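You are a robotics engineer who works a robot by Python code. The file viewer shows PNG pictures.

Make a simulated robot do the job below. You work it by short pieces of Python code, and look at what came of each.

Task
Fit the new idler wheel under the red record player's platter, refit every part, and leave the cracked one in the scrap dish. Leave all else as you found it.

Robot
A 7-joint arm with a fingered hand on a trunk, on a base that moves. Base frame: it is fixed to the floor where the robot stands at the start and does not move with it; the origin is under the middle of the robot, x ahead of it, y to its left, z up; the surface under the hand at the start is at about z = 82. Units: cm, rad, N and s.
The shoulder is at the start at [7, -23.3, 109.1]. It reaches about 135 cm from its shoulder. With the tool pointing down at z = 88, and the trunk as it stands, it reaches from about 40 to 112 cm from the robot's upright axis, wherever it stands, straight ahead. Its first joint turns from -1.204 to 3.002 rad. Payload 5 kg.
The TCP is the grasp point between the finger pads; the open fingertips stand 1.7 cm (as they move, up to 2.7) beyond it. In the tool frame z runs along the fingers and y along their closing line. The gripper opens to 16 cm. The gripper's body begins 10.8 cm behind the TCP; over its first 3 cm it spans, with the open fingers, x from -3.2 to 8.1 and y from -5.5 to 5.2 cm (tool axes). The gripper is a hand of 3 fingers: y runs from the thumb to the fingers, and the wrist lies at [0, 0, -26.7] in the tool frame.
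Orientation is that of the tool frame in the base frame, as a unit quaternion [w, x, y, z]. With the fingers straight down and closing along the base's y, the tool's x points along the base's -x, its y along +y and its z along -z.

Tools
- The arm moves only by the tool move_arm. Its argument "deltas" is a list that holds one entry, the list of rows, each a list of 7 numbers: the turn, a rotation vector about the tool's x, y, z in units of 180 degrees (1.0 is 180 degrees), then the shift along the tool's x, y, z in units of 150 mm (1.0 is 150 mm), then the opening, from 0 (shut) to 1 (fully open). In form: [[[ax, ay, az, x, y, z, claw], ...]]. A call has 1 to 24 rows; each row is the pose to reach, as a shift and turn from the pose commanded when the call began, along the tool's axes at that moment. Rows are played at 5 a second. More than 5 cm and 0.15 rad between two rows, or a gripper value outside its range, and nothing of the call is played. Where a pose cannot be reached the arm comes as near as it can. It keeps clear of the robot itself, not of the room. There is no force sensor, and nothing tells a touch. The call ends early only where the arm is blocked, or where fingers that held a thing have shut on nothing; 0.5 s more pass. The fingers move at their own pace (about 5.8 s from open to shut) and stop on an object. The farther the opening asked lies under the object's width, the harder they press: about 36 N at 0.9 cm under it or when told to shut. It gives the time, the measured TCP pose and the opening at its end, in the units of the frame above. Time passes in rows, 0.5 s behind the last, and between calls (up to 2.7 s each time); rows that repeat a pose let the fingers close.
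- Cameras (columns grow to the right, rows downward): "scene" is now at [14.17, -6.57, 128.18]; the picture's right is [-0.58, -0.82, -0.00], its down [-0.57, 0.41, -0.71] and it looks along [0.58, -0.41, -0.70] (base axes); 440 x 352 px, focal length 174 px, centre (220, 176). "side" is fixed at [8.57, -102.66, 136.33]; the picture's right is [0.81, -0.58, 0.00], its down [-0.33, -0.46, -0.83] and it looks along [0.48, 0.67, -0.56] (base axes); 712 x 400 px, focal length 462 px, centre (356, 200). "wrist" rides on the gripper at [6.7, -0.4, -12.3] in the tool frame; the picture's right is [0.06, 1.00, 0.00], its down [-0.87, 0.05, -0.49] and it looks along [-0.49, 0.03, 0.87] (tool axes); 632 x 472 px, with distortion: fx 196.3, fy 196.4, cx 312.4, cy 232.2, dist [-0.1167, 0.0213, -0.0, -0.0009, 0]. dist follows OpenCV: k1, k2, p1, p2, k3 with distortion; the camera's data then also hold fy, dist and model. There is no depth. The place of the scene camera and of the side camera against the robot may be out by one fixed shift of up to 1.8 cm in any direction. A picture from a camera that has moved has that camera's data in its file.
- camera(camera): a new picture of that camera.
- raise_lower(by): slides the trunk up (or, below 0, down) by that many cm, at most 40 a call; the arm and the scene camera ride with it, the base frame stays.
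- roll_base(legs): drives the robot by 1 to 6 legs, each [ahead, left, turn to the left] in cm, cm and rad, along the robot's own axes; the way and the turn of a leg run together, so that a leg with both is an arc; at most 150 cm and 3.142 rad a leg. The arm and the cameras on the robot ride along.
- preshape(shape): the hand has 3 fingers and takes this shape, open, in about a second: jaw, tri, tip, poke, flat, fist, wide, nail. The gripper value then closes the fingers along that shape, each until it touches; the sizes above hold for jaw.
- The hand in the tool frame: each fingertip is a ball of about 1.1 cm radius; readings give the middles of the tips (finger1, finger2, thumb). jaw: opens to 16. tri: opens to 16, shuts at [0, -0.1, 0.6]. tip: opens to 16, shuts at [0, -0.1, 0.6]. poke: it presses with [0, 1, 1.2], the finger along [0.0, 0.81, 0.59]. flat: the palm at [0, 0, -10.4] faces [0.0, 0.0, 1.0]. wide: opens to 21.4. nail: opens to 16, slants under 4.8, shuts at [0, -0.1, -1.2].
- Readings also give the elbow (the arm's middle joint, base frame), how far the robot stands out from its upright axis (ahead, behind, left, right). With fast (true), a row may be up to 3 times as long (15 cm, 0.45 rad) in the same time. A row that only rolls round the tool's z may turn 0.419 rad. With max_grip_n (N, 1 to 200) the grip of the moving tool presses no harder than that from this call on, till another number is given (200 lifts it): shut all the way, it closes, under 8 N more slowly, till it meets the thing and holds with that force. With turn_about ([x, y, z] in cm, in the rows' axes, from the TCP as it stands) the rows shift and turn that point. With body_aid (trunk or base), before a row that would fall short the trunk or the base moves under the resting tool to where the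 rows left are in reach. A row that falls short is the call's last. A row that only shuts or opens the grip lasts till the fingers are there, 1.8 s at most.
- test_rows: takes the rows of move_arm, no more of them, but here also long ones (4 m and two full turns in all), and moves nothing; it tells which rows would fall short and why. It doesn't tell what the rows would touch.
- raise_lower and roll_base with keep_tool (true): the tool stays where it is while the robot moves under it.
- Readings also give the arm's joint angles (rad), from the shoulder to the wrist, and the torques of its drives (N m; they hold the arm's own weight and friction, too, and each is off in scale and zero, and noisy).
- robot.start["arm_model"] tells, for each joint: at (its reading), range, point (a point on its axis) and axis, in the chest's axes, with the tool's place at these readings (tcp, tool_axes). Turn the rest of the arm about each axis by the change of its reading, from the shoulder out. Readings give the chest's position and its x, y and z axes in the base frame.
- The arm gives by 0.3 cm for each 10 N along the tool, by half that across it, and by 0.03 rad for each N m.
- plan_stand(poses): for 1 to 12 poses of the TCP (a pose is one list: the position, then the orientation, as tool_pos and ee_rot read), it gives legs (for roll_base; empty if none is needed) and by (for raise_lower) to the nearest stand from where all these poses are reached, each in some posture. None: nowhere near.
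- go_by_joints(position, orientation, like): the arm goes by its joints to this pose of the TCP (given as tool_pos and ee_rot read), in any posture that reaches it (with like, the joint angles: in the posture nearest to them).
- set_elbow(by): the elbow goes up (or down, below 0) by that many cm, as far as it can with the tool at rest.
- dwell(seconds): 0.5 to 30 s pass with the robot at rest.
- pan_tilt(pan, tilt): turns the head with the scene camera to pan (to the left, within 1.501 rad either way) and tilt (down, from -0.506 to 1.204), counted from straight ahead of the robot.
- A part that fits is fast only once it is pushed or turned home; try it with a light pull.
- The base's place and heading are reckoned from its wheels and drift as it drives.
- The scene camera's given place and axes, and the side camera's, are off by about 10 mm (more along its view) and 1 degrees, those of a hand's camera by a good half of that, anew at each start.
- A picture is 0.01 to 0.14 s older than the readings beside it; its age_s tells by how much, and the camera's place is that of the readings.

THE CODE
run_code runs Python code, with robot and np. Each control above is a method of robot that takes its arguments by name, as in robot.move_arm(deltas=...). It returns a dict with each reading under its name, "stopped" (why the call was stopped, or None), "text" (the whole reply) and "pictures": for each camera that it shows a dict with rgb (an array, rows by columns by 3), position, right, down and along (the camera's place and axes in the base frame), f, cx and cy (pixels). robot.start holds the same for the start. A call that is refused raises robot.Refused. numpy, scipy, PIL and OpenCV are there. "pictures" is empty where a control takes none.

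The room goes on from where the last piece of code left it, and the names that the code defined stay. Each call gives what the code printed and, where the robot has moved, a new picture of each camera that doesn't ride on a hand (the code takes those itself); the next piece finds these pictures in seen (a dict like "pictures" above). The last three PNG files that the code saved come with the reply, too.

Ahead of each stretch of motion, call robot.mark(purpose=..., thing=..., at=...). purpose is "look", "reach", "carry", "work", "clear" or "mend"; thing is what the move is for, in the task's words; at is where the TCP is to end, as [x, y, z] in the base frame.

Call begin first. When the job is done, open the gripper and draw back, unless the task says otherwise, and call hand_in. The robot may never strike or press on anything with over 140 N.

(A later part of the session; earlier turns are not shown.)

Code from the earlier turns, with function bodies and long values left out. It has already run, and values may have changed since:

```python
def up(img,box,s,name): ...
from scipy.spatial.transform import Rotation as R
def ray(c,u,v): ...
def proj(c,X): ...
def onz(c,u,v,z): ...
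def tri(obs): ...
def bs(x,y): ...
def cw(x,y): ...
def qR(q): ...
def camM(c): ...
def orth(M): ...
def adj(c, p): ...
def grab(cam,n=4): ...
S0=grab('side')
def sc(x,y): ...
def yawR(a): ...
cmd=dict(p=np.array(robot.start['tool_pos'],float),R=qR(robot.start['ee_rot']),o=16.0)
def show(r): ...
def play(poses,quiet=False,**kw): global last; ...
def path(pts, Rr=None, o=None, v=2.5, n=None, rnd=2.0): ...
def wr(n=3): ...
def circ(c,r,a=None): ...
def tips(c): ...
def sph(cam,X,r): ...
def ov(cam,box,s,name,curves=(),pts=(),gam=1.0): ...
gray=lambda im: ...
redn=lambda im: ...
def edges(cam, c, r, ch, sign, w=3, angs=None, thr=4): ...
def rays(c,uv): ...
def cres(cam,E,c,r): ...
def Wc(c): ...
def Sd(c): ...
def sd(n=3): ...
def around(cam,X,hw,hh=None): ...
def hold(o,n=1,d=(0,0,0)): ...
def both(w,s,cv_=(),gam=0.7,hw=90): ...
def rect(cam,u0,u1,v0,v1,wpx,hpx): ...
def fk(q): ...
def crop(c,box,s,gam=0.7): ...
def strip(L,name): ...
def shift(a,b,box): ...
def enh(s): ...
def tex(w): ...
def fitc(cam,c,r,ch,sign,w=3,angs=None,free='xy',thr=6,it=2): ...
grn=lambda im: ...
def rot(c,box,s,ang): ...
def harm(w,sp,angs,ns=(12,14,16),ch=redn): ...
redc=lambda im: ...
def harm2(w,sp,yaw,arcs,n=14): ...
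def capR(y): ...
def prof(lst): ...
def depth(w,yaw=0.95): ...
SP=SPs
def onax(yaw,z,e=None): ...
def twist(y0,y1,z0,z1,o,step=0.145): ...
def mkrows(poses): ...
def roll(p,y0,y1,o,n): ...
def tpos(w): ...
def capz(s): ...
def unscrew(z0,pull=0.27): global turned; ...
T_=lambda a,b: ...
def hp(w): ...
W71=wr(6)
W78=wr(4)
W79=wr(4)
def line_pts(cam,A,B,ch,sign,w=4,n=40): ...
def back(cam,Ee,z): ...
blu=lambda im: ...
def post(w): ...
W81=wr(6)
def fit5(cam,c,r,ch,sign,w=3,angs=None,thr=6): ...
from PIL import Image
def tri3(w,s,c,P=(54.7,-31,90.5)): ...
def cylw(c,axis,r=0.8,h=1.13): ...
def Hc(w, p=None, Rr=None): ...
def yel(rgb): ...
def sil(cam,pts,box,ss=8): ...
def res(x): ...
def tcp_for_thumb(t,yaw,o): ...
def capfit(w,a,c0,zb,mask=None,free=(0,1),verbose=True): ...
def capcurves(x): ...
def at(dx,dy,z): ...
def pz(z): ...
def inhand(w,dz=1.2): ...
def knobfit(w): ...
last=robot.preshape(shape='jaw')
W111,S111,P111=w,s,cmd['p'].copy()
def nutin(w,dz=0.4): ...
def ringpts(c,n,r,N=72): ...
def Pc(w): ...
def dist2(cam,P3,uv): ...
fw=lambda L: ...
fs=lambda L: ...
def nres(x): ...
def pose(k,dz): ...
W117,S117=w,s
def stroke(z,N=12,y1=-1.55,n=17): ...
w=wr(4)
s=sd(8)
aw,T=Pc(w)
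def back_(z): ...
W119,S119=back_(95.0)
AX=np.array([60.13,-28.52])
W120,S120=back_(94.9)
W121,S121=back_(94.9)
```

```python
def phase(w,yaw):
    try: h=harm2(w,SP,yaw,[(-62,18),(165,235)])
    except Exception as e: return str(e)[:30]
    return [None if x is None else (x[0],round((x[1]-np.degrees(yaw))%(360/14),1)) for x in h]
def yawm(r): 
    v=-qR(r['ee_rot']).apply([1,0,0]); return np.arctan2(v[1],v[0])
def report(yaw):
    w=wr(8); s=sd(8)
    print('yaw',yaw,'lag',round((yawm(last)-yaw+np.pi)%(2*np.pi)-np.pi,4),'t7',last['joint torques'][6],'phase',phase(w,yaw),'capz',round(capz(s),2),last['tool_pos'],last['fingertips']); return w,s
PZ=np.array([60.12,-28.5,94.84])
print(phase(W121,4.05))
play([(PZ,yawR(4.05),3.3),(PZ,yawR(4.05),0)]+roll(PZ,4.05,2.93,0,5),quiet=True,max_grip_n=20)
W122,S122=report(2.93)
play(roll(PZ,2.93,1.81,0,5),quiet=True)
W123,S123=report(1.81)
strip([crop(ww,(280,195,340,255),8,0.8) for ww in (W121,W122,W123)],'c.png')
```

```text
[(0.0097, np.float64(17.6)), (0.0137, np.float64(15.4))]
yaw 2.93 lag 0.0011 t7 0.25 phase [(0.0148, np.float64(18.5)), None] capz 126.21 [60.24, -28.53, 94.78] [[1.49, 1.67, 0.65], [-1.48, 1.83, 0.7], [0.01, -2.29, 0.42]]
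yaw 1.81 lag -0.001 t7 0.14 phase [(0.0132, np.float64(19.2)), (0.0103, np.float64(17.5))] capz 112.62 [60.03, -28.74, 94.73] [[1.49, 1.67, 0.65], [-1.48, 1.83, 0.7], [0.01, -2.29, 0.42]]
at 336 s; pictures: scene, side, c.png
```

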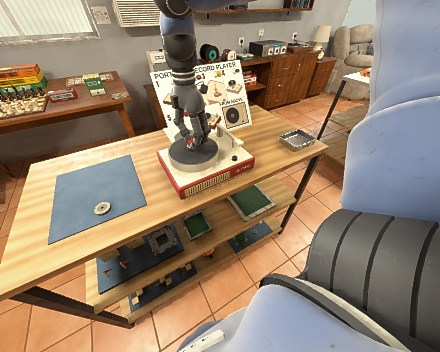

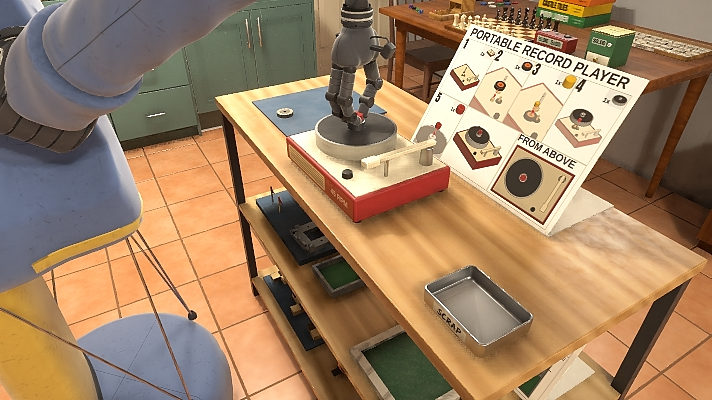

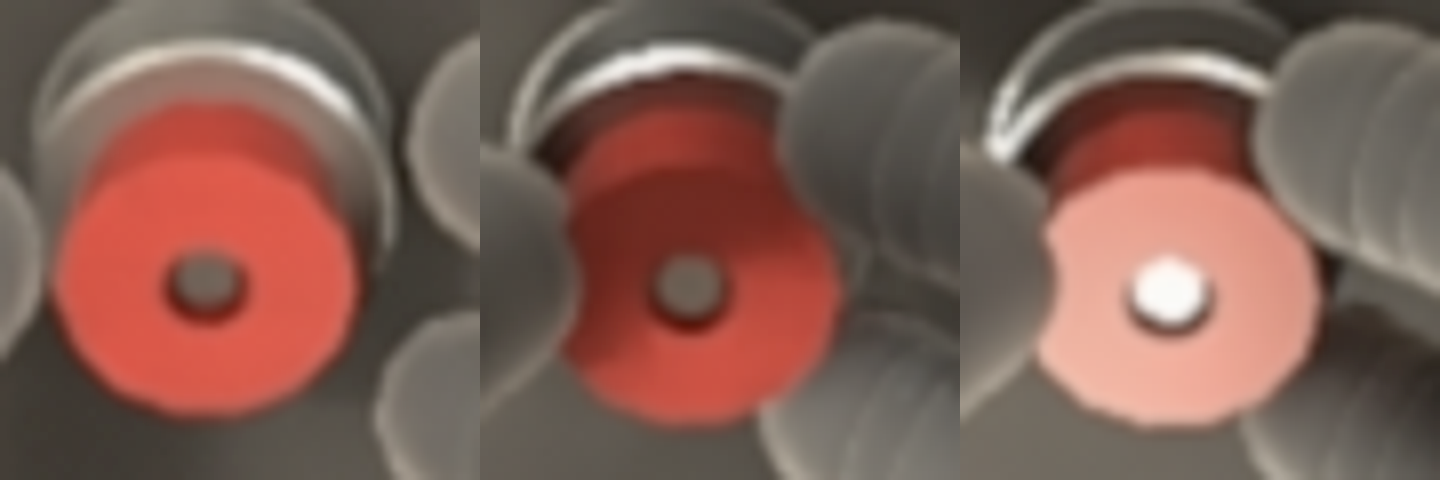

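```python
L=[]; y_=1.81
for y1 in (0.69,-0.43,-1.55):
    play(roll(PZ,y_,y1,0,5),quiet=True); y_=y1
    w,s=report(y1); L.append((w,s))
    ph=phase(w,y1); lag=(yawm(last)-y1+np.pi)%(2*np.pi)-np.pi
    try: print('depth',depth(w,y1))
    except Exception: pass
    if last['stopped'] or isinstance(ph,str) or ph[0] is None or abs(ph[0][1]-19)>3.5 or lag>0.008: break
strip([crop(ww,(280,195,340,255),8,0.8) for ww,_ in L],'c.png')
```

```text
yaw 0.69 lag 0.0015 t7 0.23 phase [(0.0052, np.float64(17.4)), (0.0227, np.float64(22.8))] capz 111.11 [60.16, -28.36, 94.82] [[1.53, 1.88, 0.67], [-1.57, 1.61, 0.6], [0.09, -2.11, 0.38]]
depth [0.221 0.233 0.017]
yaw -0.43 lag 0.0026 t7 0.42 phase [(0.0264, np.float64(25.4)), (0.009, np.float64(23.9))] capz 58.23 [60.39, -28.67, 94.83] [[1.53, 1.88, 0.67], [-1.57, 1.61, 0.6], [0.06, -2.15, 0.4]]
depth [0.243 0.216 0.01 ]
at 339 s; pictures: scene, side, c.png
```

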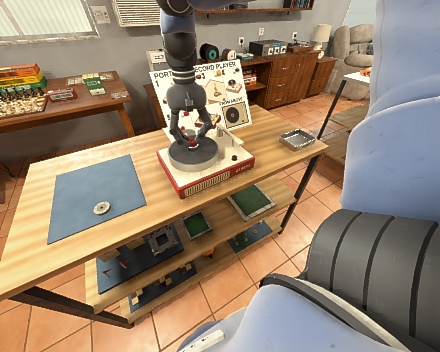

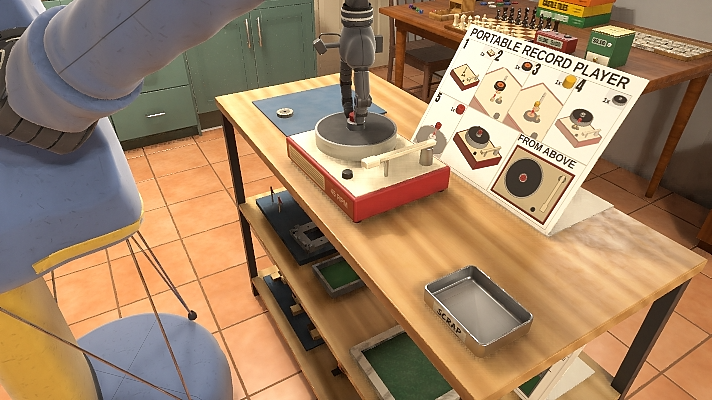

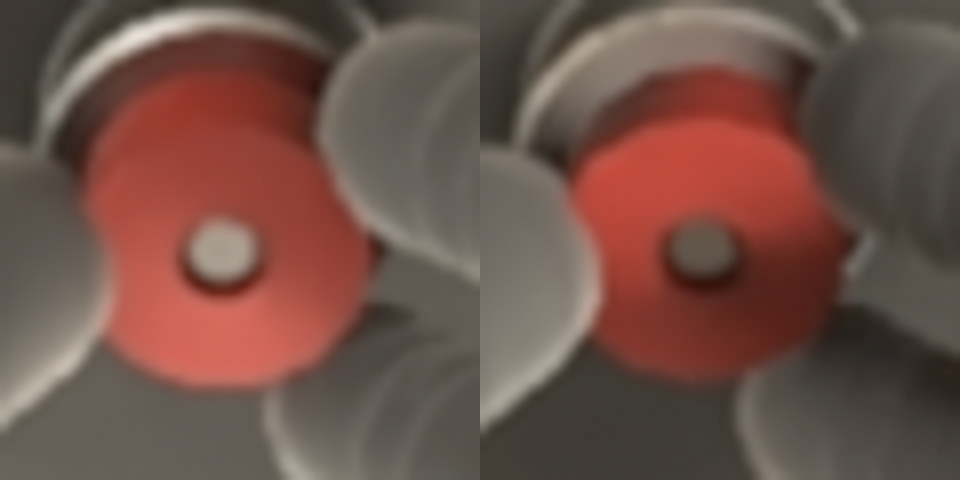

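```python
W124,S124=L[0]; W125,S125=L[1]
play([(PZ,yawR(-0.43),3.4)]+roll(PZ,-0.43,0.95,3.4,5),quiet=True)
w=wr(12); s=sd(10); W126,S126=w,s
ARC=[(-62,18),(165,235)]
print(harm2(w,SP,0.95,ARC),depth(w,0.95),capz(s),Pc(w)[1],last['tool_pos'])
for nm in ['W%d'%i for i in range(2,42)]:
    if nm in globals():
        ww=globals()[nm]; yy=yawm(ww['rd'])
        try: print(nm,round(yy,2),ww['rd']['opening'],np.round(depth(ww,yy),3),ww['rd']['joint torques'][6])
        except Exception: pass
print('hub side',fitc(Sd(S111),(60.15,-28.5,93.15),1.9,gray,-1,w=3,free='xy')[0])
d_=np.abs(S111['rgb'].astype(int)-s['rgb']).astype(np.uint8)[100:235,275:465]
Image.fromarray(np.clip(d_.astype(int)*3,0,255).astype(np.uint8)).resize((190*6,135*6)).save('t.png')
```

```text
[(0.0142, 0.1, 0.0085), (0.011, 23.0, 0.0047)] [0.216 0.208 0.032] 111.00555555555556 [ 60.155 -28.574  94.777] [60.06, -28.58, 94.76]
W2 0.0 4.23 [ 0.198  0.208 -0.002] 0.17
W3 0.0 1.86 [0.217 0.232 0.009] 0.11
W4 0.0 0.01 [ 0.084 -0.863 -1.03 ] 0.2
W5 0.0 3.75 [-0.071 -0.042  0.212] 0.22
W6 0.0 2.29 [ 0.201 -0.082 -0.08 ] 0.22
W7 0.0 2.12 [ 0.215  0.228 -0.02 ] 0.2
W8 0.0 1.97 [ 0.216  0.219 -0.049] 0.27
W9 0.0 1.79 [0.207 0.315 0.333] 0.15
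W10 0.0 1.31 [0.285 0.553 0.259] 0.1
W11 0.0 1.75 [0.225 0.237 0.005] 0.17
W12 0.26 1.72 [-0.114 -0.581  0.109] 0.23
W13 0.26 1.21 [0.236 0.423 0.245] 0.24
W14 0.26 1.7 [0.207 0.198 0.018] 0.21
W15 2.0 1.49 [0.218 0.209 0.087] 0.0
W16 0.95 5.06 [0.303 0.229 0.011] 0.04
W17 0.96 3.54 [0.224 0.226 0.005] 0.22
W18 0.95 1.59 [ 0.226  0.228 -0.011] -0.07
W19 0.95 1.58 [0.235 0.234 0.037] 0.3
W20 0.95 1.58 [0.241 0.237 0.07 ] 0.07
W21 0.95 1.5 [0.238 0.22  0.045] 0.17
W22 0.96 1.23 [0.097 0.212 0.045] 0.18
W23 0.95 3.46 [0.236 0.225 0.032] 0.2
W24 0.95 1.77 [0.236 0.234 0.058] 0.11
W25 0.95 1.61 [0.248 0.24  0.051] 0.19
W26 0.95 2.95 [0.231 0.235 0.081] 0.37
W27 0.95 1.9 [0.232 0.234 0.081] 0.12
W28 0.95 1.76 [0.237 0.235 0.08 ] 0.22
W29 0.95 1.69 [0.234 0.228 0.091] 0.09
W30 0.95 1.64 [0.234 0.222 0.074] 0.24
W31 0.95 1.3 [0.208 0.326 0.036] 0.23
W32 0.95 19.25 [0.216 0.223 0.041] 0.12
W33 0.95 18.77 [0.236 0.239 0.047] 0.3
W34 0.95 17.67 [0.228 0.23  0.046] 0.24
W35 0.95 17.81 [0.236 0.232 0.04 ] 0.15
W36 0.95 17.58 [0.24  0.244 0.026] 0.16
W37 -1.5 3.4 [ 0.252  0.271 -0.03 ] 0.11
W38 -1.5 1.77 [0.256 0.281 0.016] 0.22
W39 -0.84 1.75 [0.254 0.279 0.022] 0.19
W40 0.95 1.72 [0.261 0.272 0.098] 0.11
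W41 0.95 1.68 [0.279 0.292 0.089] 0.19
hub side [ 60.264 -28.496  93.15 ]
at 342 s; pictures: scene, side, t.png
```

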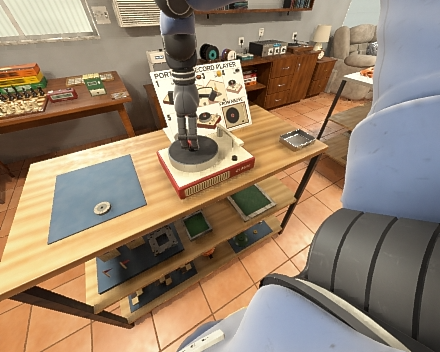

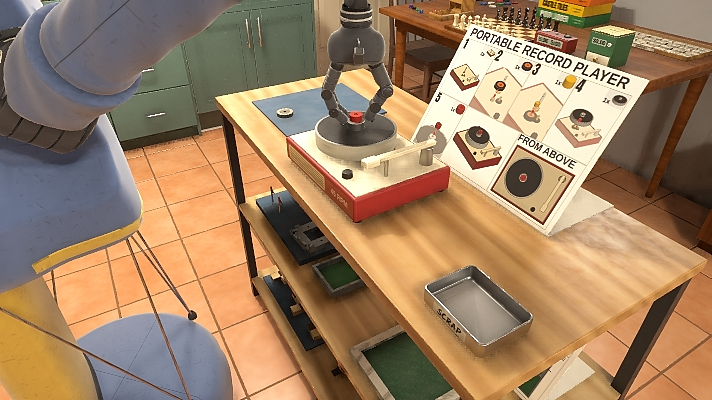

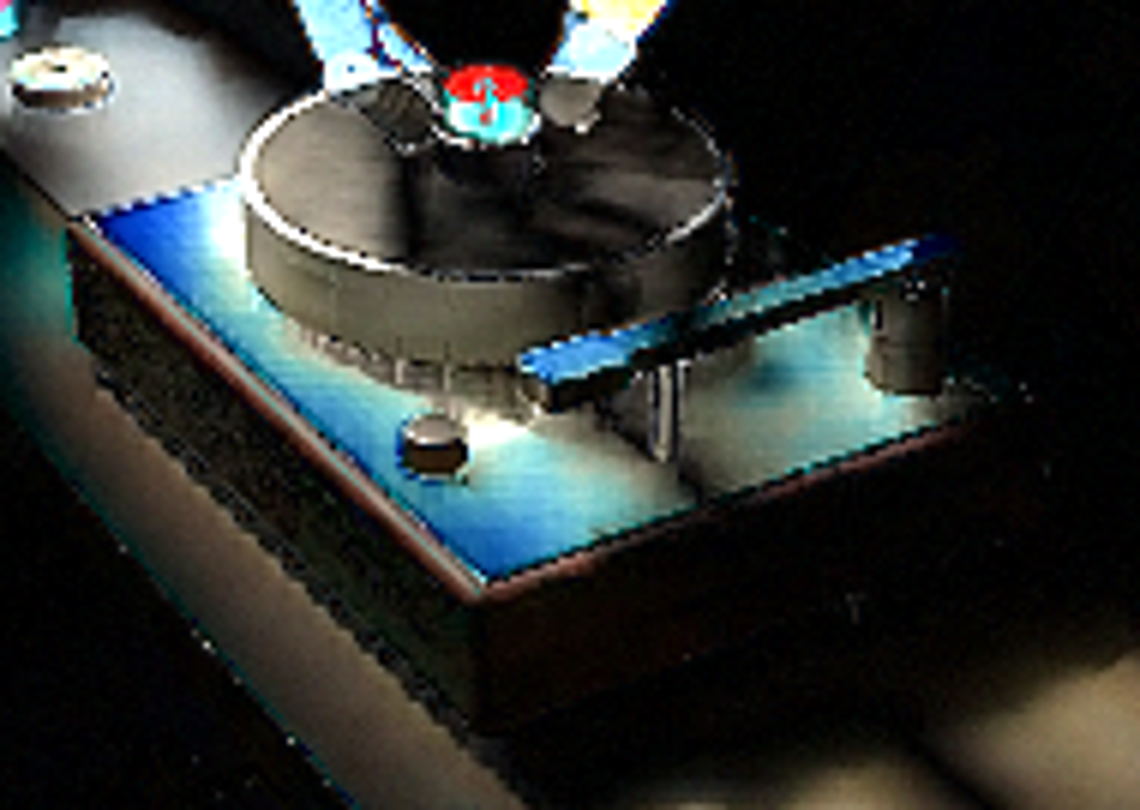

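```python
PZ=np.array([60.15,-28.5,94.86])
play([(PZ,yawR(0.95),3.1),(PZ,yawR(0.95),0)],quiet=True,max_grip_n=20)
play([(PZ,yawR(0.95),0)]+roll(PZ,0.95,0.62,0,4),max_grip_n=70)
w=wr(10); W127=w; print('lag',yawm(last)-0.62,harm2(w,SP,0.62,ARC),depth(w,0.62))
play([(PZ+[0,0,0.1],yawR(0.63),0),(PZ+[0,0,0.22],yawR(0.63),0)])
w=wr(10); s=sd(8); W128,S128=w,s; print(harm2(w,SP,0.63,ARC),depth(w,0.63),capz(s),Pc(w)[1])
strip([crop(ww,(280,195,340,255),8,0.8) for ww in (W126,W127,W128)],'c.png')
```

```text
{'stopped': None, 'time': 345.1, 'tool_pos': [60.18, -28.42, 94.81], 'ee_rot': [-0.003, -0.307, 0.952, 0.009], 'opening': 1.74, 'fingertips': [[1.48, 1.7, 0.66], [-1.47, 1.7, 0.71], [-0.05, -2.15, 0.43]], 'joint angles': [2.454, 0.833, -2.211, 2.19, -1.288, 0.497, 0.618], 'joint torques': [36.4, -16.68, 14.34, -8.25, -1.36, -0.66, 0.3], 'chest position': [0.44, -0.41, 108.91]}
lag 0.003901855212540495 [(0.0108, 21.9, 0.0183), (0.0023, 25.7, 0.0111)] [0.217 0.243 0.005]
{'stopped': None, 'time': 345.5, 'tool_pos': [60.18, -28.44, 94.83], 'ee_rot': [0.0, -0.311, 0.95, 0.01], 'opening': 1.74, 'fingertips': [[1.49, 1.77, 0.71], [-1.47, 1.7, 0.71], [-0.05, -2.15, 0.43]], 'joint angles': [2.454, 0.836, -2.211, 2.192, -1.288, 0.496, 0.609], 'joint torques': [38.21, -15.2, 15.51, -8.04, -1.61, -0.64, 0.35], 'chest position': [0.44, -0.42, 108.9]}
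[(0.0094, 21.9, 0.0134), (0.0095, 22.3, 0.0125)] [ 0.212  0.231 -0.024] 111.20533333333333 [ 60.168 -28.447  94.843]
at 346 s; pictures: scene, side, c.png
```

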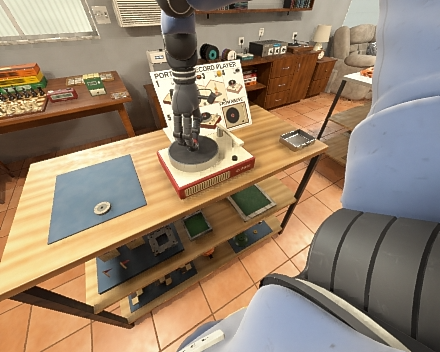

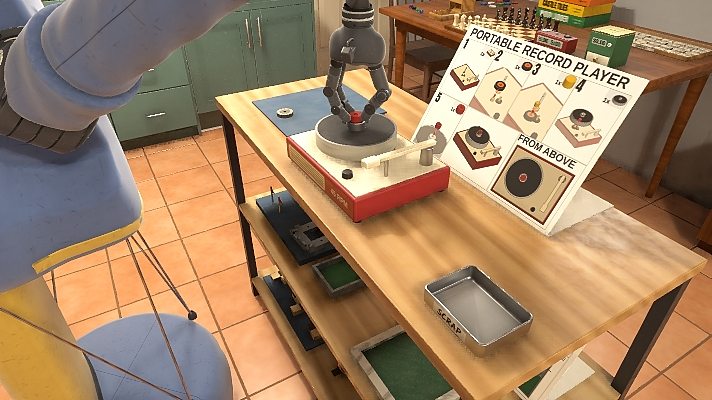

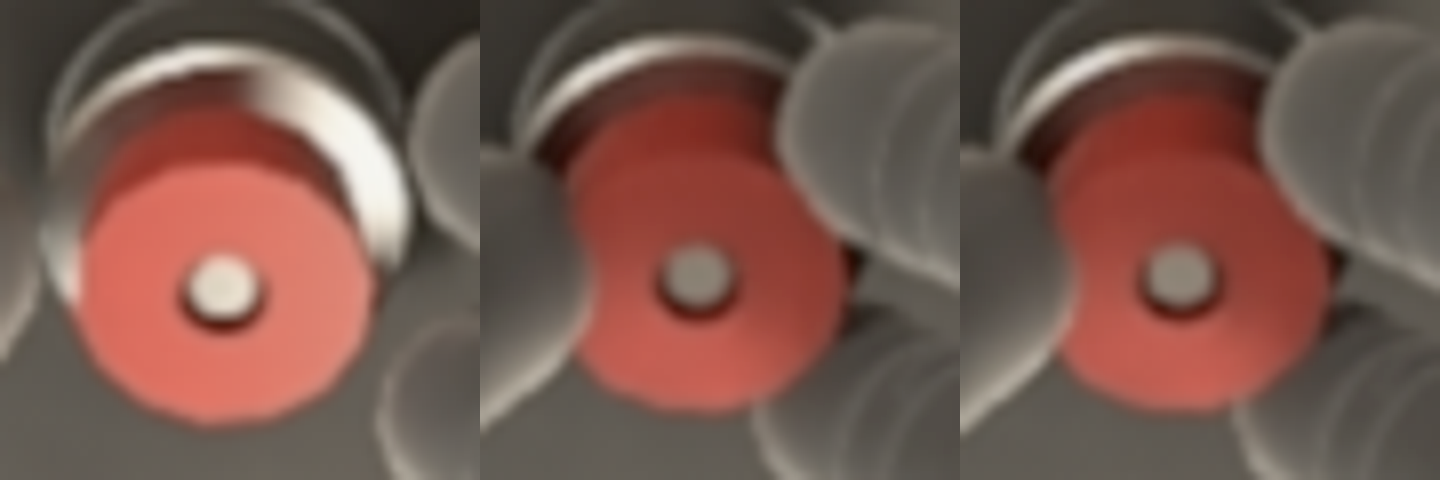

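```python
def quat(Rr): q=Rr.as_quat(); return [float(q[3]),float(q[0]),float(q[1]),float(q[2])]
for yy in (-0.08,np.pi-0.08):
    ps=[((60.15,-28.5,98),yawR(0.63),4.5),((59.7,4.2,88),yawR((0.63+yy)/2),4.5),((59.7,4.2,84.4),yawR(yy),4.5),((55,-5,90),yawR(yy),0),((48,-30,98),yawR(yy),0),((49,-60,96),yawR(yy),0),((49.6,-74.8,92),yawR(yy),0),((49.6,-74.8,84.6),yawR(yy),0)]
    r=robot.test_rows(deltas=[mkrows(ps)]); print(yy,r['text'][:900]); print()
    r=robot.plan_stand(poses=[[49.6,-74.8,84.6]+quat(yawR(yy)),[59.7,4.2,84.4]+quat(yawR(yy))]); print(r['text'][:400]); print('-----')
am=robot.start['arm_model']; print(am)
```

```text
-0.08 would fall short: row 6, 7, 8 (row 6: joint 3, 5 at its end (1 is at the shoulder); short by 16.6 cm and 0.0 rad; another posture of the arm reaches the last pose; with body_aid the robot looks for a place from which the rows are in reach)
fingertips at the last pose, as now bent (base frame): [[48.4, -72.9, 83.7], [51.3, -73.3, 83.7], [49.5, -76.9, 84.0]]

legs: []
by: 0.0
-----
3.061592653589793 would fall short: row 6, 7, 8 (row 6: joint 3, 5 at its end (1 is at the shoulder); short by 16.6 cm and 0.0 rad; another posture of the arm reaches the last pose; with body_aid the robot looks for a place from which the rows are in reach)
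fingertips at the last pose, as now bent (base frame): [[51.1, -76.8, 83.7], [48.1, -76.4, 83.7], [49.9, -72.8, 84.0]]

legs: []
by: 0.0
-----
{'at': [2.35131, 0.59551, -2.0457, 1.77029, -1.46171, 0.60982, 1.05366], 'range': [[-1.15192, 2.96706], [-0.40143, 2.56563], [-2.56563, 2.56563], [0.03491, 2.51327], [-1.46608, 1.46608], [-2.00713, 2.00713], [-3.00197, 3.00197]], 'point': [[6.54, -14.12, 0.13], [6.54, -22.92, 0.17], [16.41, -32.33, 10.06], [41.99, -51.52, 33.24], [67.84, -17.72, 31.58], [72.59, -20.44, 23.9], [72.63, -20.48, 18.4]], 'axis': [[0.0, -1.0, 0.0037], [0.7066, -0.0026, -0.7076], [0.5858, -0.5587, 0.5871], [-0.4469, 0.3816, 0.8091], [0.7082, -0.4016, 0.5806], [0.4946, 0.8691, -0.0021], [0.0074, -0.0066, -1.0]], 'slides': [False, False, False, False, False, False, False], 'tcp': [72.78, -20.62, -2.77], 'tool_axes': [[-1.0, 0.0003, -0.0074], [0.0003, 1.0, -0.0066], [0.0074, -0.0066, -1.0]]}
at 346 s; pictures: scene, side
```

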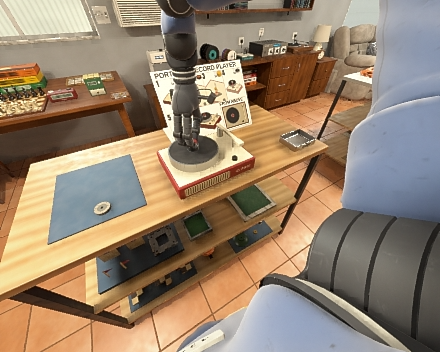

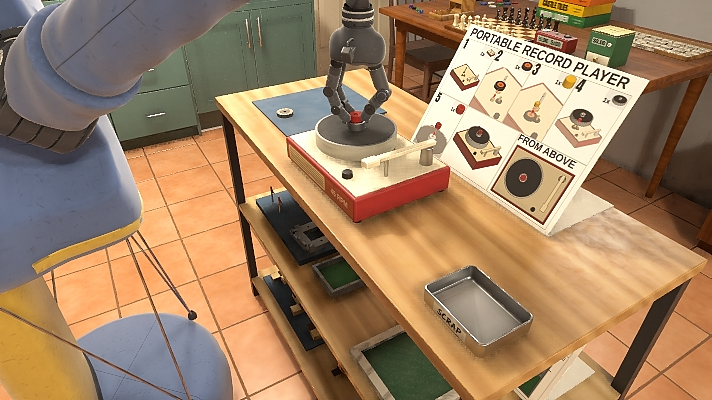

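```python
for th in (0.25,0.35,0.5,0.65):
    Q=R.from_rotvec([0,0,th]); yy=-0.08
    ps=[((60.15,-28.5,98),yawR(0.63),4.5)]+[(Q.apply(p),Q*Rr,o) for p,Rr,o in [((60.15,-28.5,98),yawR(0.63),4.5),((59.7,4.2,88),yawR(yy),4.5),((59.7,4.2,84.4),yawR(yy),4.5),((56,-5,90),yawR(yy),0),((50,-20,96),yawR(yy),0),((48,-45,96),yawR(yy),0),((49,-60,92),yawR(yy),0),((49.6,-74.8,89),yawR(yy),0),((49.6,-74.8,84.6),yawR(yy),0),((48,-72,100),yawR(yy),0)]]
    r=robot.test_rows(deltas=[mkrows(ps)]); print(th,r['text'][:400]); print()
sa=Sd(S111)
print('table edge',[np.round(onz(sa,u,v,82.3),1) for u,v in ((216,98),(330,235),(440,370),(705,260))])
```

```text
0.25 would fall short: row 11 (row 11: joint 3, 5 at its end (1 is at the shoulder); short by 6.1 cm and 0.0 rad; another posture of the arm reaches the last pose; with body_aid the robot looks for a place from which the rows are in reach)
fingertips at the last pose, as now bent (base frame): [[62.6, -56.4, 99.2], [65.6, -56.0, 99.2], [64.7, -60.0, 99.5]]

0.35 every row is in reach
fingertips at the last pose, as now bent (base frame): [[67.9, -49.9, 99.2], [70.8, -49.2, 99.2], [70.4, -53.3, 99.5]]

0.5 every row is in reach
fingertips at the last pose, as now bent (base frame): [[74.6, -39.2, 99.3], [77.3, -38.1, 99.3], [77.5, -42.1, 99.6]]

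0.65 every row is in reach
fingertips at the last pose, as now bent (base frame): [[79.6, -27.6, 99.3], [82.1, -26.1, 99.3], [82.9, -30.1, 99.6]]

table edge [array([49.1, 27. , 82.3]), array([ 41.8, -46.4,  82.3]), array([ 38.4, -78.3,  82.3]), array([ 89.5, -88.7,  82.3])]
at 346 s; pictures: scene, side
```

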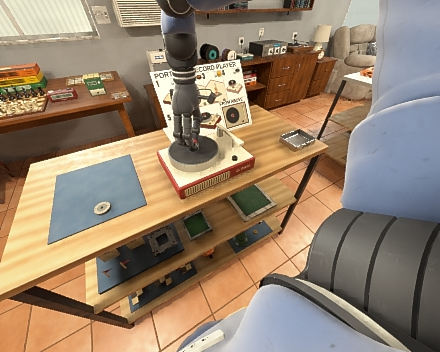

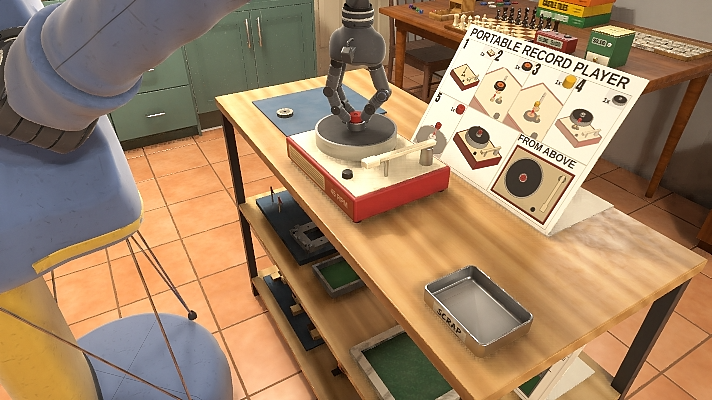

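```python
Yd=yawR(-0.08)
robot.mark(purpose='clear',thing='red nut (platter cap)',at=[60.15,-28.5,98.0])
play([(PZ,yawR(0.63),0),(PZ,yawR(0.63),3.6)],quiet=True,max_grip_n=7)
robot.mark(purpose='reach',thing='cracked idler wheel',at=[59.7,4.1,84.42])
play(path([(60.15,-28.4,99),(59.9,-14,97),(59.7,4.1,91),(59.7,4.1,87.5)],Yd*R.from_rotvec([-0.02,0,0]),5.2,n=18,rnd=3))
last=robot.roll_base(legs=[[0,0,-0.4]],keep_tool=True); print(last['text'])
w=wr(6); s=sd(12); W129,S129=w,s
print(hp(w),capz(s))
Image.fromarray(crop(w,(255,150,375,270),8,0.8)).save('c.png')
b2=(275,95,465,235); Image.fromarray(np.hstack([crop(S0,b2,4,1),crop(s,b2,4,1)])).save('b.png')
```

```text
{'stopped': None, 'time': 350.6, 'tool_pos': [59.64, 3.99, 87.64], 'ee_rot': [0.003, 0.041, 0.999, 0.012], 'opening': 5.24, 'fingertips': [[1.51, 3.59, 0.6], [-1.45, 3.73, 0.57], [0.07, -3.8, 0.5]], 'joint angles': [2.168, 0.307, -1.946, 2.1, -1.107, 0.387, 1.864], 'joint torques': [45.61, 2.33, 16.24, -6.04, 0.57, -0.35, 0.14], 'chest position': [0.38, -0.2, 108.98]}
time: 354.3
tool_pos: [59.68, 3.5, 87.64]
ee_rot: [0.001, 0.045, 0.999, 0.012]
opening: 5.24
shape: jaw
fingertips: [[1.51, 3.59, 0.6], [-1.45, 3.73, 0.57], [0.07, -3.8, 0.5]]
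joint angles: [2.159, -0.089, -1.836, 1.874, -1.058, 0.459, 1.693]
joint torques: [44.1, 13.52, 16.02, -8.19, 0.38, -0.31, 0.38]
elbow: [43.46, -34.81, 139.38]
trunk travel left (down, up): [-48.1, 45.9]
robot x, y, heading: [0.06, -0.09, -0.407]
stands out: [63.5, 28.0, 35.4, 30.9]
chest position: [0.44, -0.08, 109.06]
chest axes: [[0.9181, -0.3964, -0.0041], [0.3964, 0.9181, 0.0007], [0.0035, -0.0022, 1.0]]
head pan, tilt: [-0.616, 0.771]
[59.665  3.656 87.569] 111.04238921001927
at 354 s; pictures: scene, side, c.png, b.png
```

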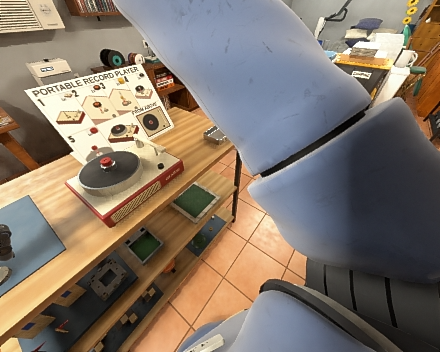

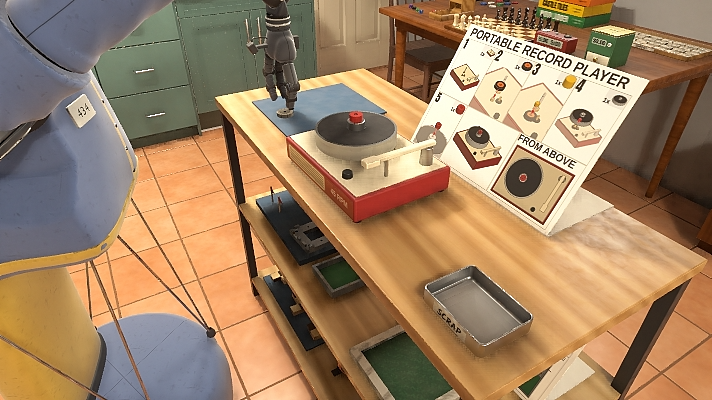

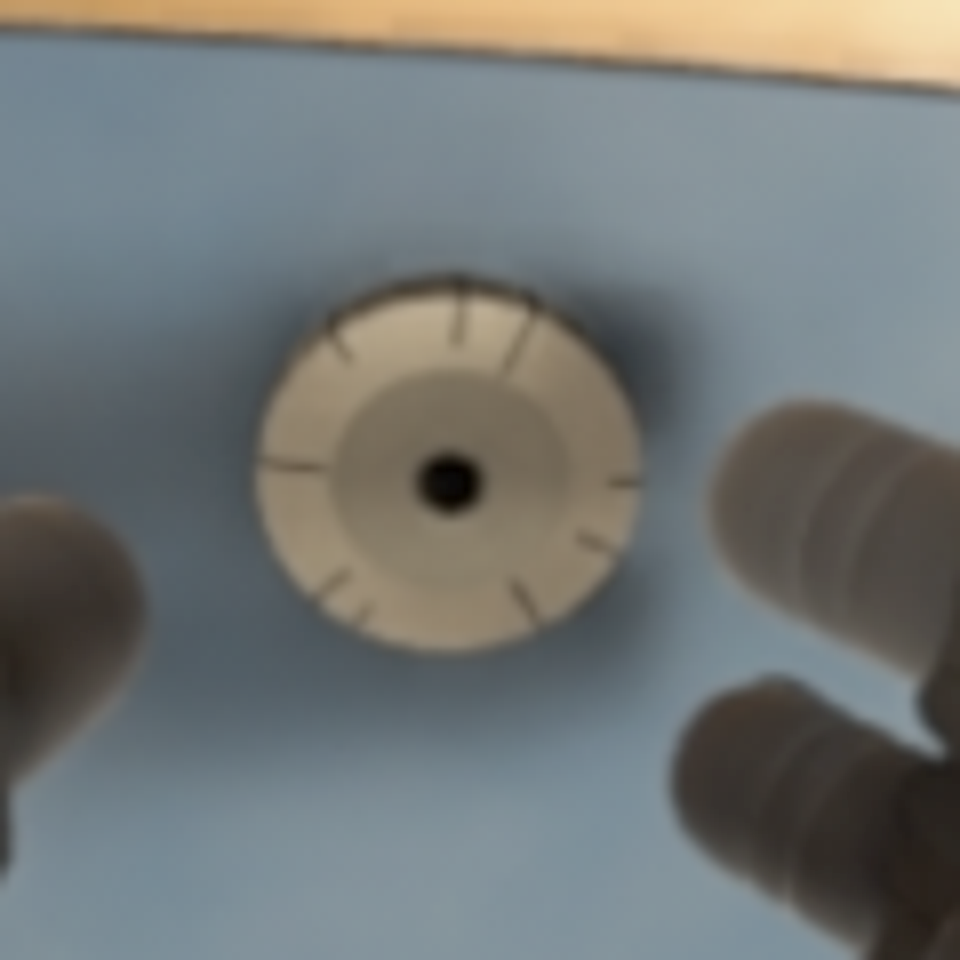

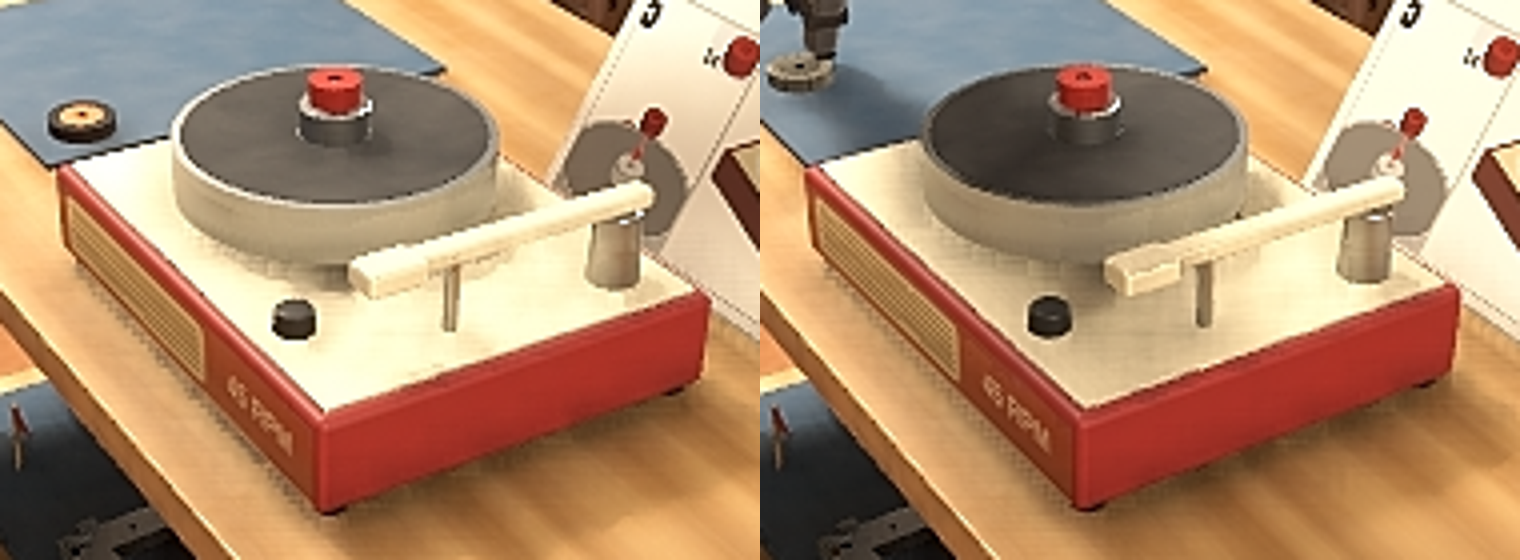

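```python
cmd['p']=np.array([59.67,3.58,87.58]); cmd['R']=yawR(-0.089)*R.from_rotvec([-0.022,0,0]); cmd['o']=5.2
Rd=yawR(-0.089)*R.from_rotvec([-0.02,0,0])
a=Hc(w); c0=onz(a,255+449/8-0.5,150+484/8-0.5,83.73)
f=fitc(a,c0,0.38,gray,1,free='xyr'); print(f, fitc(a,f[0],2.15,redc,-1,angs=np.arange(-100,100,5),free='xyz'))
O=np.array([f[0][0],f[0][1],84.42])-yawR(-0.089).apply([0,0.06,0]); print(O)
robot.mark(purpose='reach',thing='cracked idler wheel',at=[float(v) for v in O])
play([(O+[0,0,2.3],Rd,5.0),(O+[0,0,1.2],Rd,4.7),(O+[0,0,0.4],Rd,4.7),(O,Rd,4.7),(O,Rd,0),(O-[0,0,0.1],Rd,0)],max_grip_n=7)
def whin(w):
    a=Wc(w); Rr=qR(w['rd']['ee_rot']); fh=fitc(a,hp(w)+Rr.apply([0,0.06,0.7]),0.38,gray,1,w=5,free='xyr'); v=Rr.inv().apply(fh[0]-hp(w)); print('hole',v,fh[1:]); return v
w=wr(3); W130=w; whin(w)
robot.mark(purpose='carry',thing='cracked idler wheel',at=[49.6,-74.8,84.7])
play([(O+[0,0,z],Rd,0) for z in (0.2,0.7,1.4)])
w=wr(3); W131=w; whin(w)
strip([crop(ww,(270,180,350,260),8,0.8) for ww in (W130,W131)],'c.png')
```

```text
(array([59.567,  3.907, 83.73 ]), np.float64(0.3670127638807185), 60, 0.08441131175009571) (array([59.443,  3.908, 83.973]), 2.15, 40, 0.0807602686102537)
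[59.562  3.848 84.42 ]
{'stopped': None, 'time': 356.7, 'tool_pos': [59.67, 3.92, 84.5], 'ee_rot': [0.001, 0.045, 0.999, 0.012], 'opening': 3.47, 'fingertips': [[1.51, 2.76, 0.61], [-1.46, 2.69, 0.66], [0.01, -2.97, 0.46]], 'joint angles': [2.119, -0.105, -1.857, 1.878, -1.051, 0.412, 1.7], 'joint torques': [43.49, 12.13, 15.61, -7.32, 0.53, -0.35, 0.19], 'chest position': [0.44, -0.08, 109.06]}
hole [0.121 0.007 0.699] (np.float64(0.3759870597899478), 60, 0.08726328262752805)
{'stopped': None, 'time': 358.5, 'tool_pos': [59.71, 3.8, 85.76], 'ee_rot': [0.001, 0.045, 0.999, 0.012], 'opening': 2.97, 'fingertips': [[1.43, 2.34, 0.61], [-1.5, 2.54, 0.57], [0.0, -2.63, 0.43]], 'joint angles': [2.131, -0.098, -1.843, 1.878, -1.059, 0.428, 1.698], 'joint torques': [44.04, 11.71, 16.05, -7.97, 0.63, -0.3, 0.18], 'chest position': [0.46, -0.07, 109.05]}
hole [0.189 0.317 0.706] (np.float64(0.35758263717770505), 60, 0.11415141124719484)
at 359 s; pictures: scene, side, c.png
```

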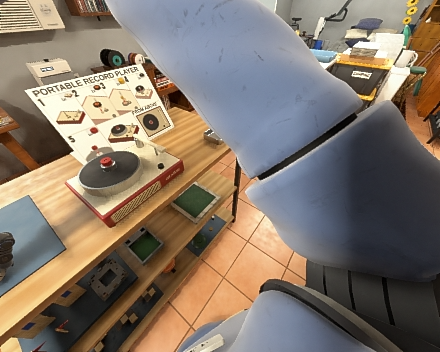

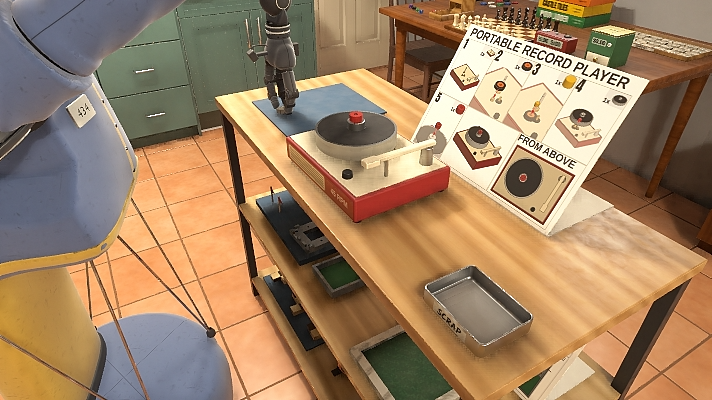

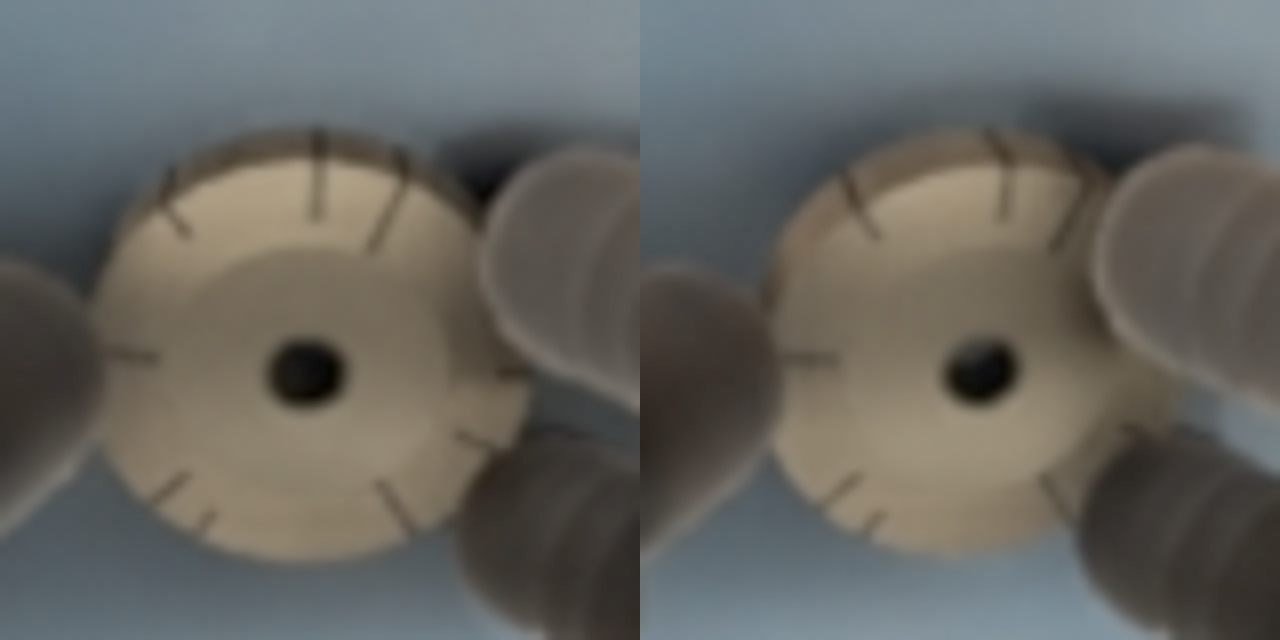

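```python
robot.mark(purpose='mend',thing='cracked idler wheel',at=[float(v) for v in O])
play([(O+[0,0,z],Rd,o) for z,o in ((0.6,0),(0.2,0),(0.15,4.6))])
w=wr(4); W132=w; whin(w)
for nm in ['W%d'%i for i in range(60,90)]:
    if nm in globals():
        rd=globals()[nm]['rd']; print(nm,rd['time'],rd.get('shape'),rd['tool_pos'],round(yawm(rd),2),rd['opening'],rd['fingertips'])
Image.fromarray(crop(w,(255,150,375,270),8,0.8)).save('c.png')
```

```text
{'stopped': None, 'time': 360.1, 'tool_pos': [59.59, 3.82, 84.48], 'ee_rot': [0.001, 0.045, 0.999, 0.012], 'opening': 4.86, 'fingertips': [[1.51, 3.51, 0.61], [-1.49, 3.46, 0.6], [0.0, -3.61, 0.42]], 'joint angles': [2.124, -0.105, -1.861, 1.881, -1.042, 0.414, 1.705], 'joint torques': [45.5, 11.65, 15.94, -8.03, 0.29, -0.24, 0.19], 'chest position': [0.45, -0.07, 109.05]}
hole [0.033 0.133 0.702] (np.float64(0.3728759912260967), 60, 0.015101513977238865)
W60 148.5 nail [54.66, -31.1, 92.99] 0.3 2.78 [[1.51, 2.36, -1.19], [-1.49, 2.44, -1.16], [-0.05, -2.65, -1.29]]
W61 150.0 nail [54.75, -31.55, 89.57] 0.1 2.37 [[1.44, 2.22, -1.2], [-1.5, 2.22, -1.22], [0.02, -2.38, -1.26]]
W62 152.1 nail [54.81, -31.59, 89.79] 0.1 0.16 [[1.53, 1.0, -1.25], [-1.49, 0.88, -1.19], [0.0, -1.41, -1.43]]
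W63 153.4 nail [54.74, -31.73, 90.09] 0.1 0.01 [[1.45, 0.06, -1.47], [-1.48, 0.23, -1.48], [-0.02, -1.01, -1.47]]
W64 158.4 jaw [54.77, -31.64, 94.59] 0.1 14.94 [[1.54, 8.72, 0.68], [-1.51, 8.72, 0.71], [-0.02, -8.84, 0.6]]
W65 164.9 jaw [54.7, -31.45, 91.49] 0.1 2.02 [[1.52, 2.06, 0.54], [-1.38, 2.11, 0.61], [0.04, -2.19, 0.48]]
W66 167.2 jaw [54.74, -31.64, 91.43] 0.1 0.31 [[1.45, 0.99, 0.48], [-1.51, 0.82, 0.54], [0.06, -1.45, 0.49]]
W67 168.3 jaw [54.69, -31.73, 91.86] 0.1 0.02 [[1.53, 0.45, 0.37], [-1.48, 0.53, 0.42], [0.03, -0.88, 0.32]]
W68 170.2 jaw [54.75, -31.21, 89.84] 0.1 5.2 [[1.51, 3.66, 0.59], [-1.48, 3.66, 0.63], [-0.02, -3.83, 0.55]]
W69 172.4 jaw [54.55, -31.2, 89.95] 0.1 3.37 [[1.53, 2.61, 0.67], [-1.48, 2.54, 0.52], [0.03, -2.78, 0.41]]
W70 173.5 jaw [54.78, -31.37, 90.28] 0.1 3.37 [[1.53, 2.61, 0.67], [-1.48, 2.54, 0.52], [0.03, -2.78, 0.41]]
W71 175.3 jaw [54.67, -31.43, 93.38] 0.1 3.33 [[1.53, 2.61, 0.67], [-1.48, 2.54, 0.52], [0.01, -2.84, 0.43]]
W72 180.5 jaw [59.62, 4.05, 84.35] 0.1 3.33 [[1.53, 2.61, 0.67], [-1.48, 2.54, 0.52], [0.01, -2.84, 0.43]]
W73 182.0 jaw [59.56, 4.02, 84.35] 0.1 4.94 [[1.48, 3.39, 0.55], [-1.53, 3.34, 0.44], [0.0, -3.29, 0.34]]
W74 184.1 jaw [58.19, -4.64, 86.1] 0.1 5.38 [[1.52, 3.81, 0.63], [-1.58, 3.79, 0.72], [0.01, -4.0, 0.45]]
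W75 184.1 jaw [58.19, -4.64, 86.1] 0.1 5.38 [[1.52, 3.81, 0.63], [-1.58, 3.79, 0.72], [0.01, -4.0, 0.45]]
W76 186.9 jaw [62.64, -2.12, 86.56] 1.12 4.3 [[1.56, 3.27, 0.71], [-1.47, 3.31, 0.71], [0.09, -3.35, 0.48]]
W77 188.1 jaw [62.53, -2.15, 84.48] 1.12 4.3 [[1.56, 3.27, 0.71], [-1.47, 3.31, 0.71], [0.09, -3.35, 0.48]]
W78 189.3 jaw [62.54, -2.16, 84.45] 1.12 3.36 [[1.49, 2.76, 0.58], [-1.54, 2.81, 0.6], [0.09, -2.81, 0.42]]
W79 190.8 jaw [62.37, -2.3, 87.22] 1.12 3.25 [[1.53, 2.71, 0.77], [-1.53, 2.75, 0.74], [0.09, -2.81, 0.42]]
W80 195.7 jaw [54.68, -31.18, 92.52] 0.1 3.26 [[1.53, 2.71, 0.77], [-1.53, 2.75, 0.74], [0.09, -2.81, 0.42]]
W81 196.7 jaw [54.65, -31.38, 91.96] 0.1 3.26 [[1.53, 2.71, 0.77], [-1.53, 2.75, 0.74], [0.09, -2.81, 0.42]]
W82 198.9 jaw [54.7, -31.4, 90.47] 0.1 3.26 [[1.53, 2.71, 0.77], [-1.48, 2.84, 0.62], [0.09, -2.81, 0.42]]
W83 200.1 jaw [54.68, -31.5, 90.28] 0.1 4.94 [[1.52, 3.71, 0.7], [-1.48, 3.57, 0.69], [-0.01, -3.69, 0.44]]
W84 201.4 jaw [54.84, -31.42, 93.95] 0.1 5.02 [[1.55, 3.62, 0.59], [-1.48, 3.57, 0.69], [-0.01, -3.69, 0.44]]
W85 205.4 jaw [59.45, 3.81, 86.25] 0.1 1.89 [[1.48, 2.06, 0.66], [-1.56, 2.02, 0.67], [-0.02, -2.27, 0.5]]
W86 206.4 jaw [59.63, 3.73, 85.55] 0.1 1.42 [[1.53, 1.72, 0.55], [-1.51, 1.7, 0.57], [0.03, -1.87, 0.36]]
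W87 207.6 jaw [59.65, 3.68, 85.55] 0.1 0.23 [[1.52, 0.89, 0.58], [-1.45, 1.08, 0.58], [0.02, -1.31, 0.43]]
W88 209.0 jaw [59.68, 3.81, 87.27] 0.1 0.22 [[1.52, 0.89, 0.58], [-1.45, 1.08, 0.58], [-0.01, -1.28, 0.54]]
W89 213.9 jaw [54.71, -31.54, 92.51] 0.1 0.04 [[1.53, 0.76, 0.47], [-1.5, 0.68, 0.44], [0.02, -0.88, 0.29]]
at 360 s; pictures: scene, side, c.png
```

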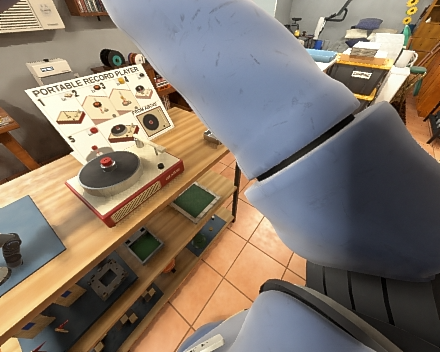

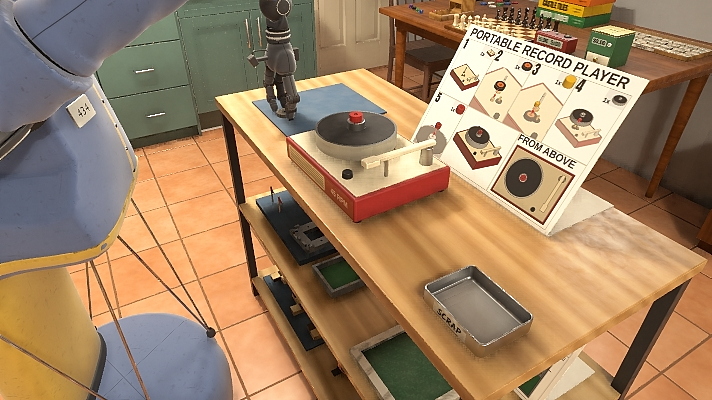

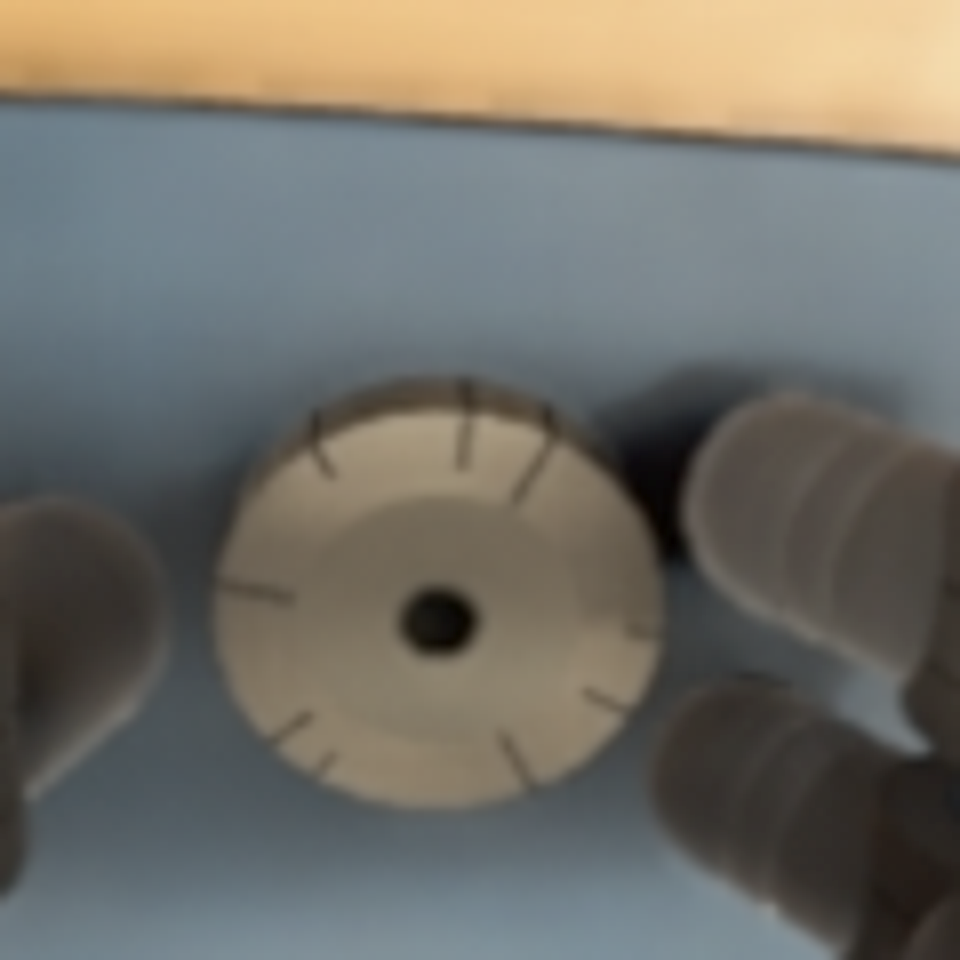

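```python
for nm in ('W70','W71','W72','W73','W77','W78','W79','W80','W81','W130','W132'):
    ww=globals()[nm]; a=Wc(ww); Rr=qR(ww['rd']['ee_rot']); an=np.degrees(yawm(ww['rd']))
    out=[nm]
    for dz in ([0.7] if nm not in('W70','W71','W72','W73') else [0.35]):
        c0=hp(ww)+Rr.apply([0.05,0.08,dz])
        try:
            if nm in('W77','W78','W79','W80','W81'): f=fit5(a,c0,1.405,redc,-1,w=4)
            else: f=fit5(a,c0,1.405,gray,1,w=4,thr=1.5)
            out+=[np.round(Rr.inv().apply(f[0][:3]-hp(ww)),2),np.round(f[0][3:],3),f[1]]
        except Exception as e: out+=['-']
        try:
            f=fitc(a,c0,0.38,gray,1,w=4,free='xyr'); out+=['hole',np.round(Rr.inv().apply(f[0]-hp(ww)),3)]
        except Exception as e: out+=['-']
    print(*out)
Image.fromarray(np.vstack([np.hstack([crop(ww,(265,185,355,260),5,0.7) for ww in row]) for row in ((W78,W79,W81),(W71,W130,W131))])).save('c.png')
a=Hc(W132); print('mat edge',[np.round(onz(a,255+x/8-0.5,150+y/8-0.5,82.65),2) for x,y in ((10,103),(480,130),(950,166))],'wheel',onz(a,255+438/8-0.5,150+623/8-0.5,83.8),cmd['p'])
```

```text
W70 [  6.03   0.27 -13.15] [-1.207  3.832] 22 -
W71 [  6.12   0.47 -13.19] [-1.613  3.261] 22 hole [ 0.312 -0.228  0.35 ]
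W72 [-0.09  0.28  0.43] [-0.118  0.417] 28 hole [-305.635 -897.219   -0.352]
W73 [-0.21  0.06  0.92] [ 0.241 -0.088] 44 -
W77 [-0.07  0.02  0.86] [ 0.007 -0.004] 60 hole [0.019 0.015 0.7  ]
W78 [-0.04  0.13  0.78] [-0.007 -0.008] 60 hole [0.008 0.126 0.7  ]
W79 [-0.07  0.14  0.85] [ 0.012 -0.   ] 60 hole [0.018 0.135 0.7  ]
W80 [-0.08  0.07  0.89] [ 0.009 -0.008] 60 hole [0.016 0.075 0.7  ]
W81 [-0.12  0.1   0.87] [ 0.011 -0.008] 60 hole [-0.018  0.098  0.7  ]
W130 [0.28 0.06 0.3 ] [-0.064  0.086] 23 hole [0.122 0.007 0.698]
W132 [-0.21  0.15  1.13] [0.012 0.006] 34 hole [0.033 0.132 0.701]
mat edge [array([54.72,  0.33, 82.65]), array([55.15,  4.55, 82.65]), array([55.56,  8.92, 82.65])] wheel [59.581  3.993 83.8  ] [59.562  3.848 84.57 ]
at 360 s; pictures: c.png
```

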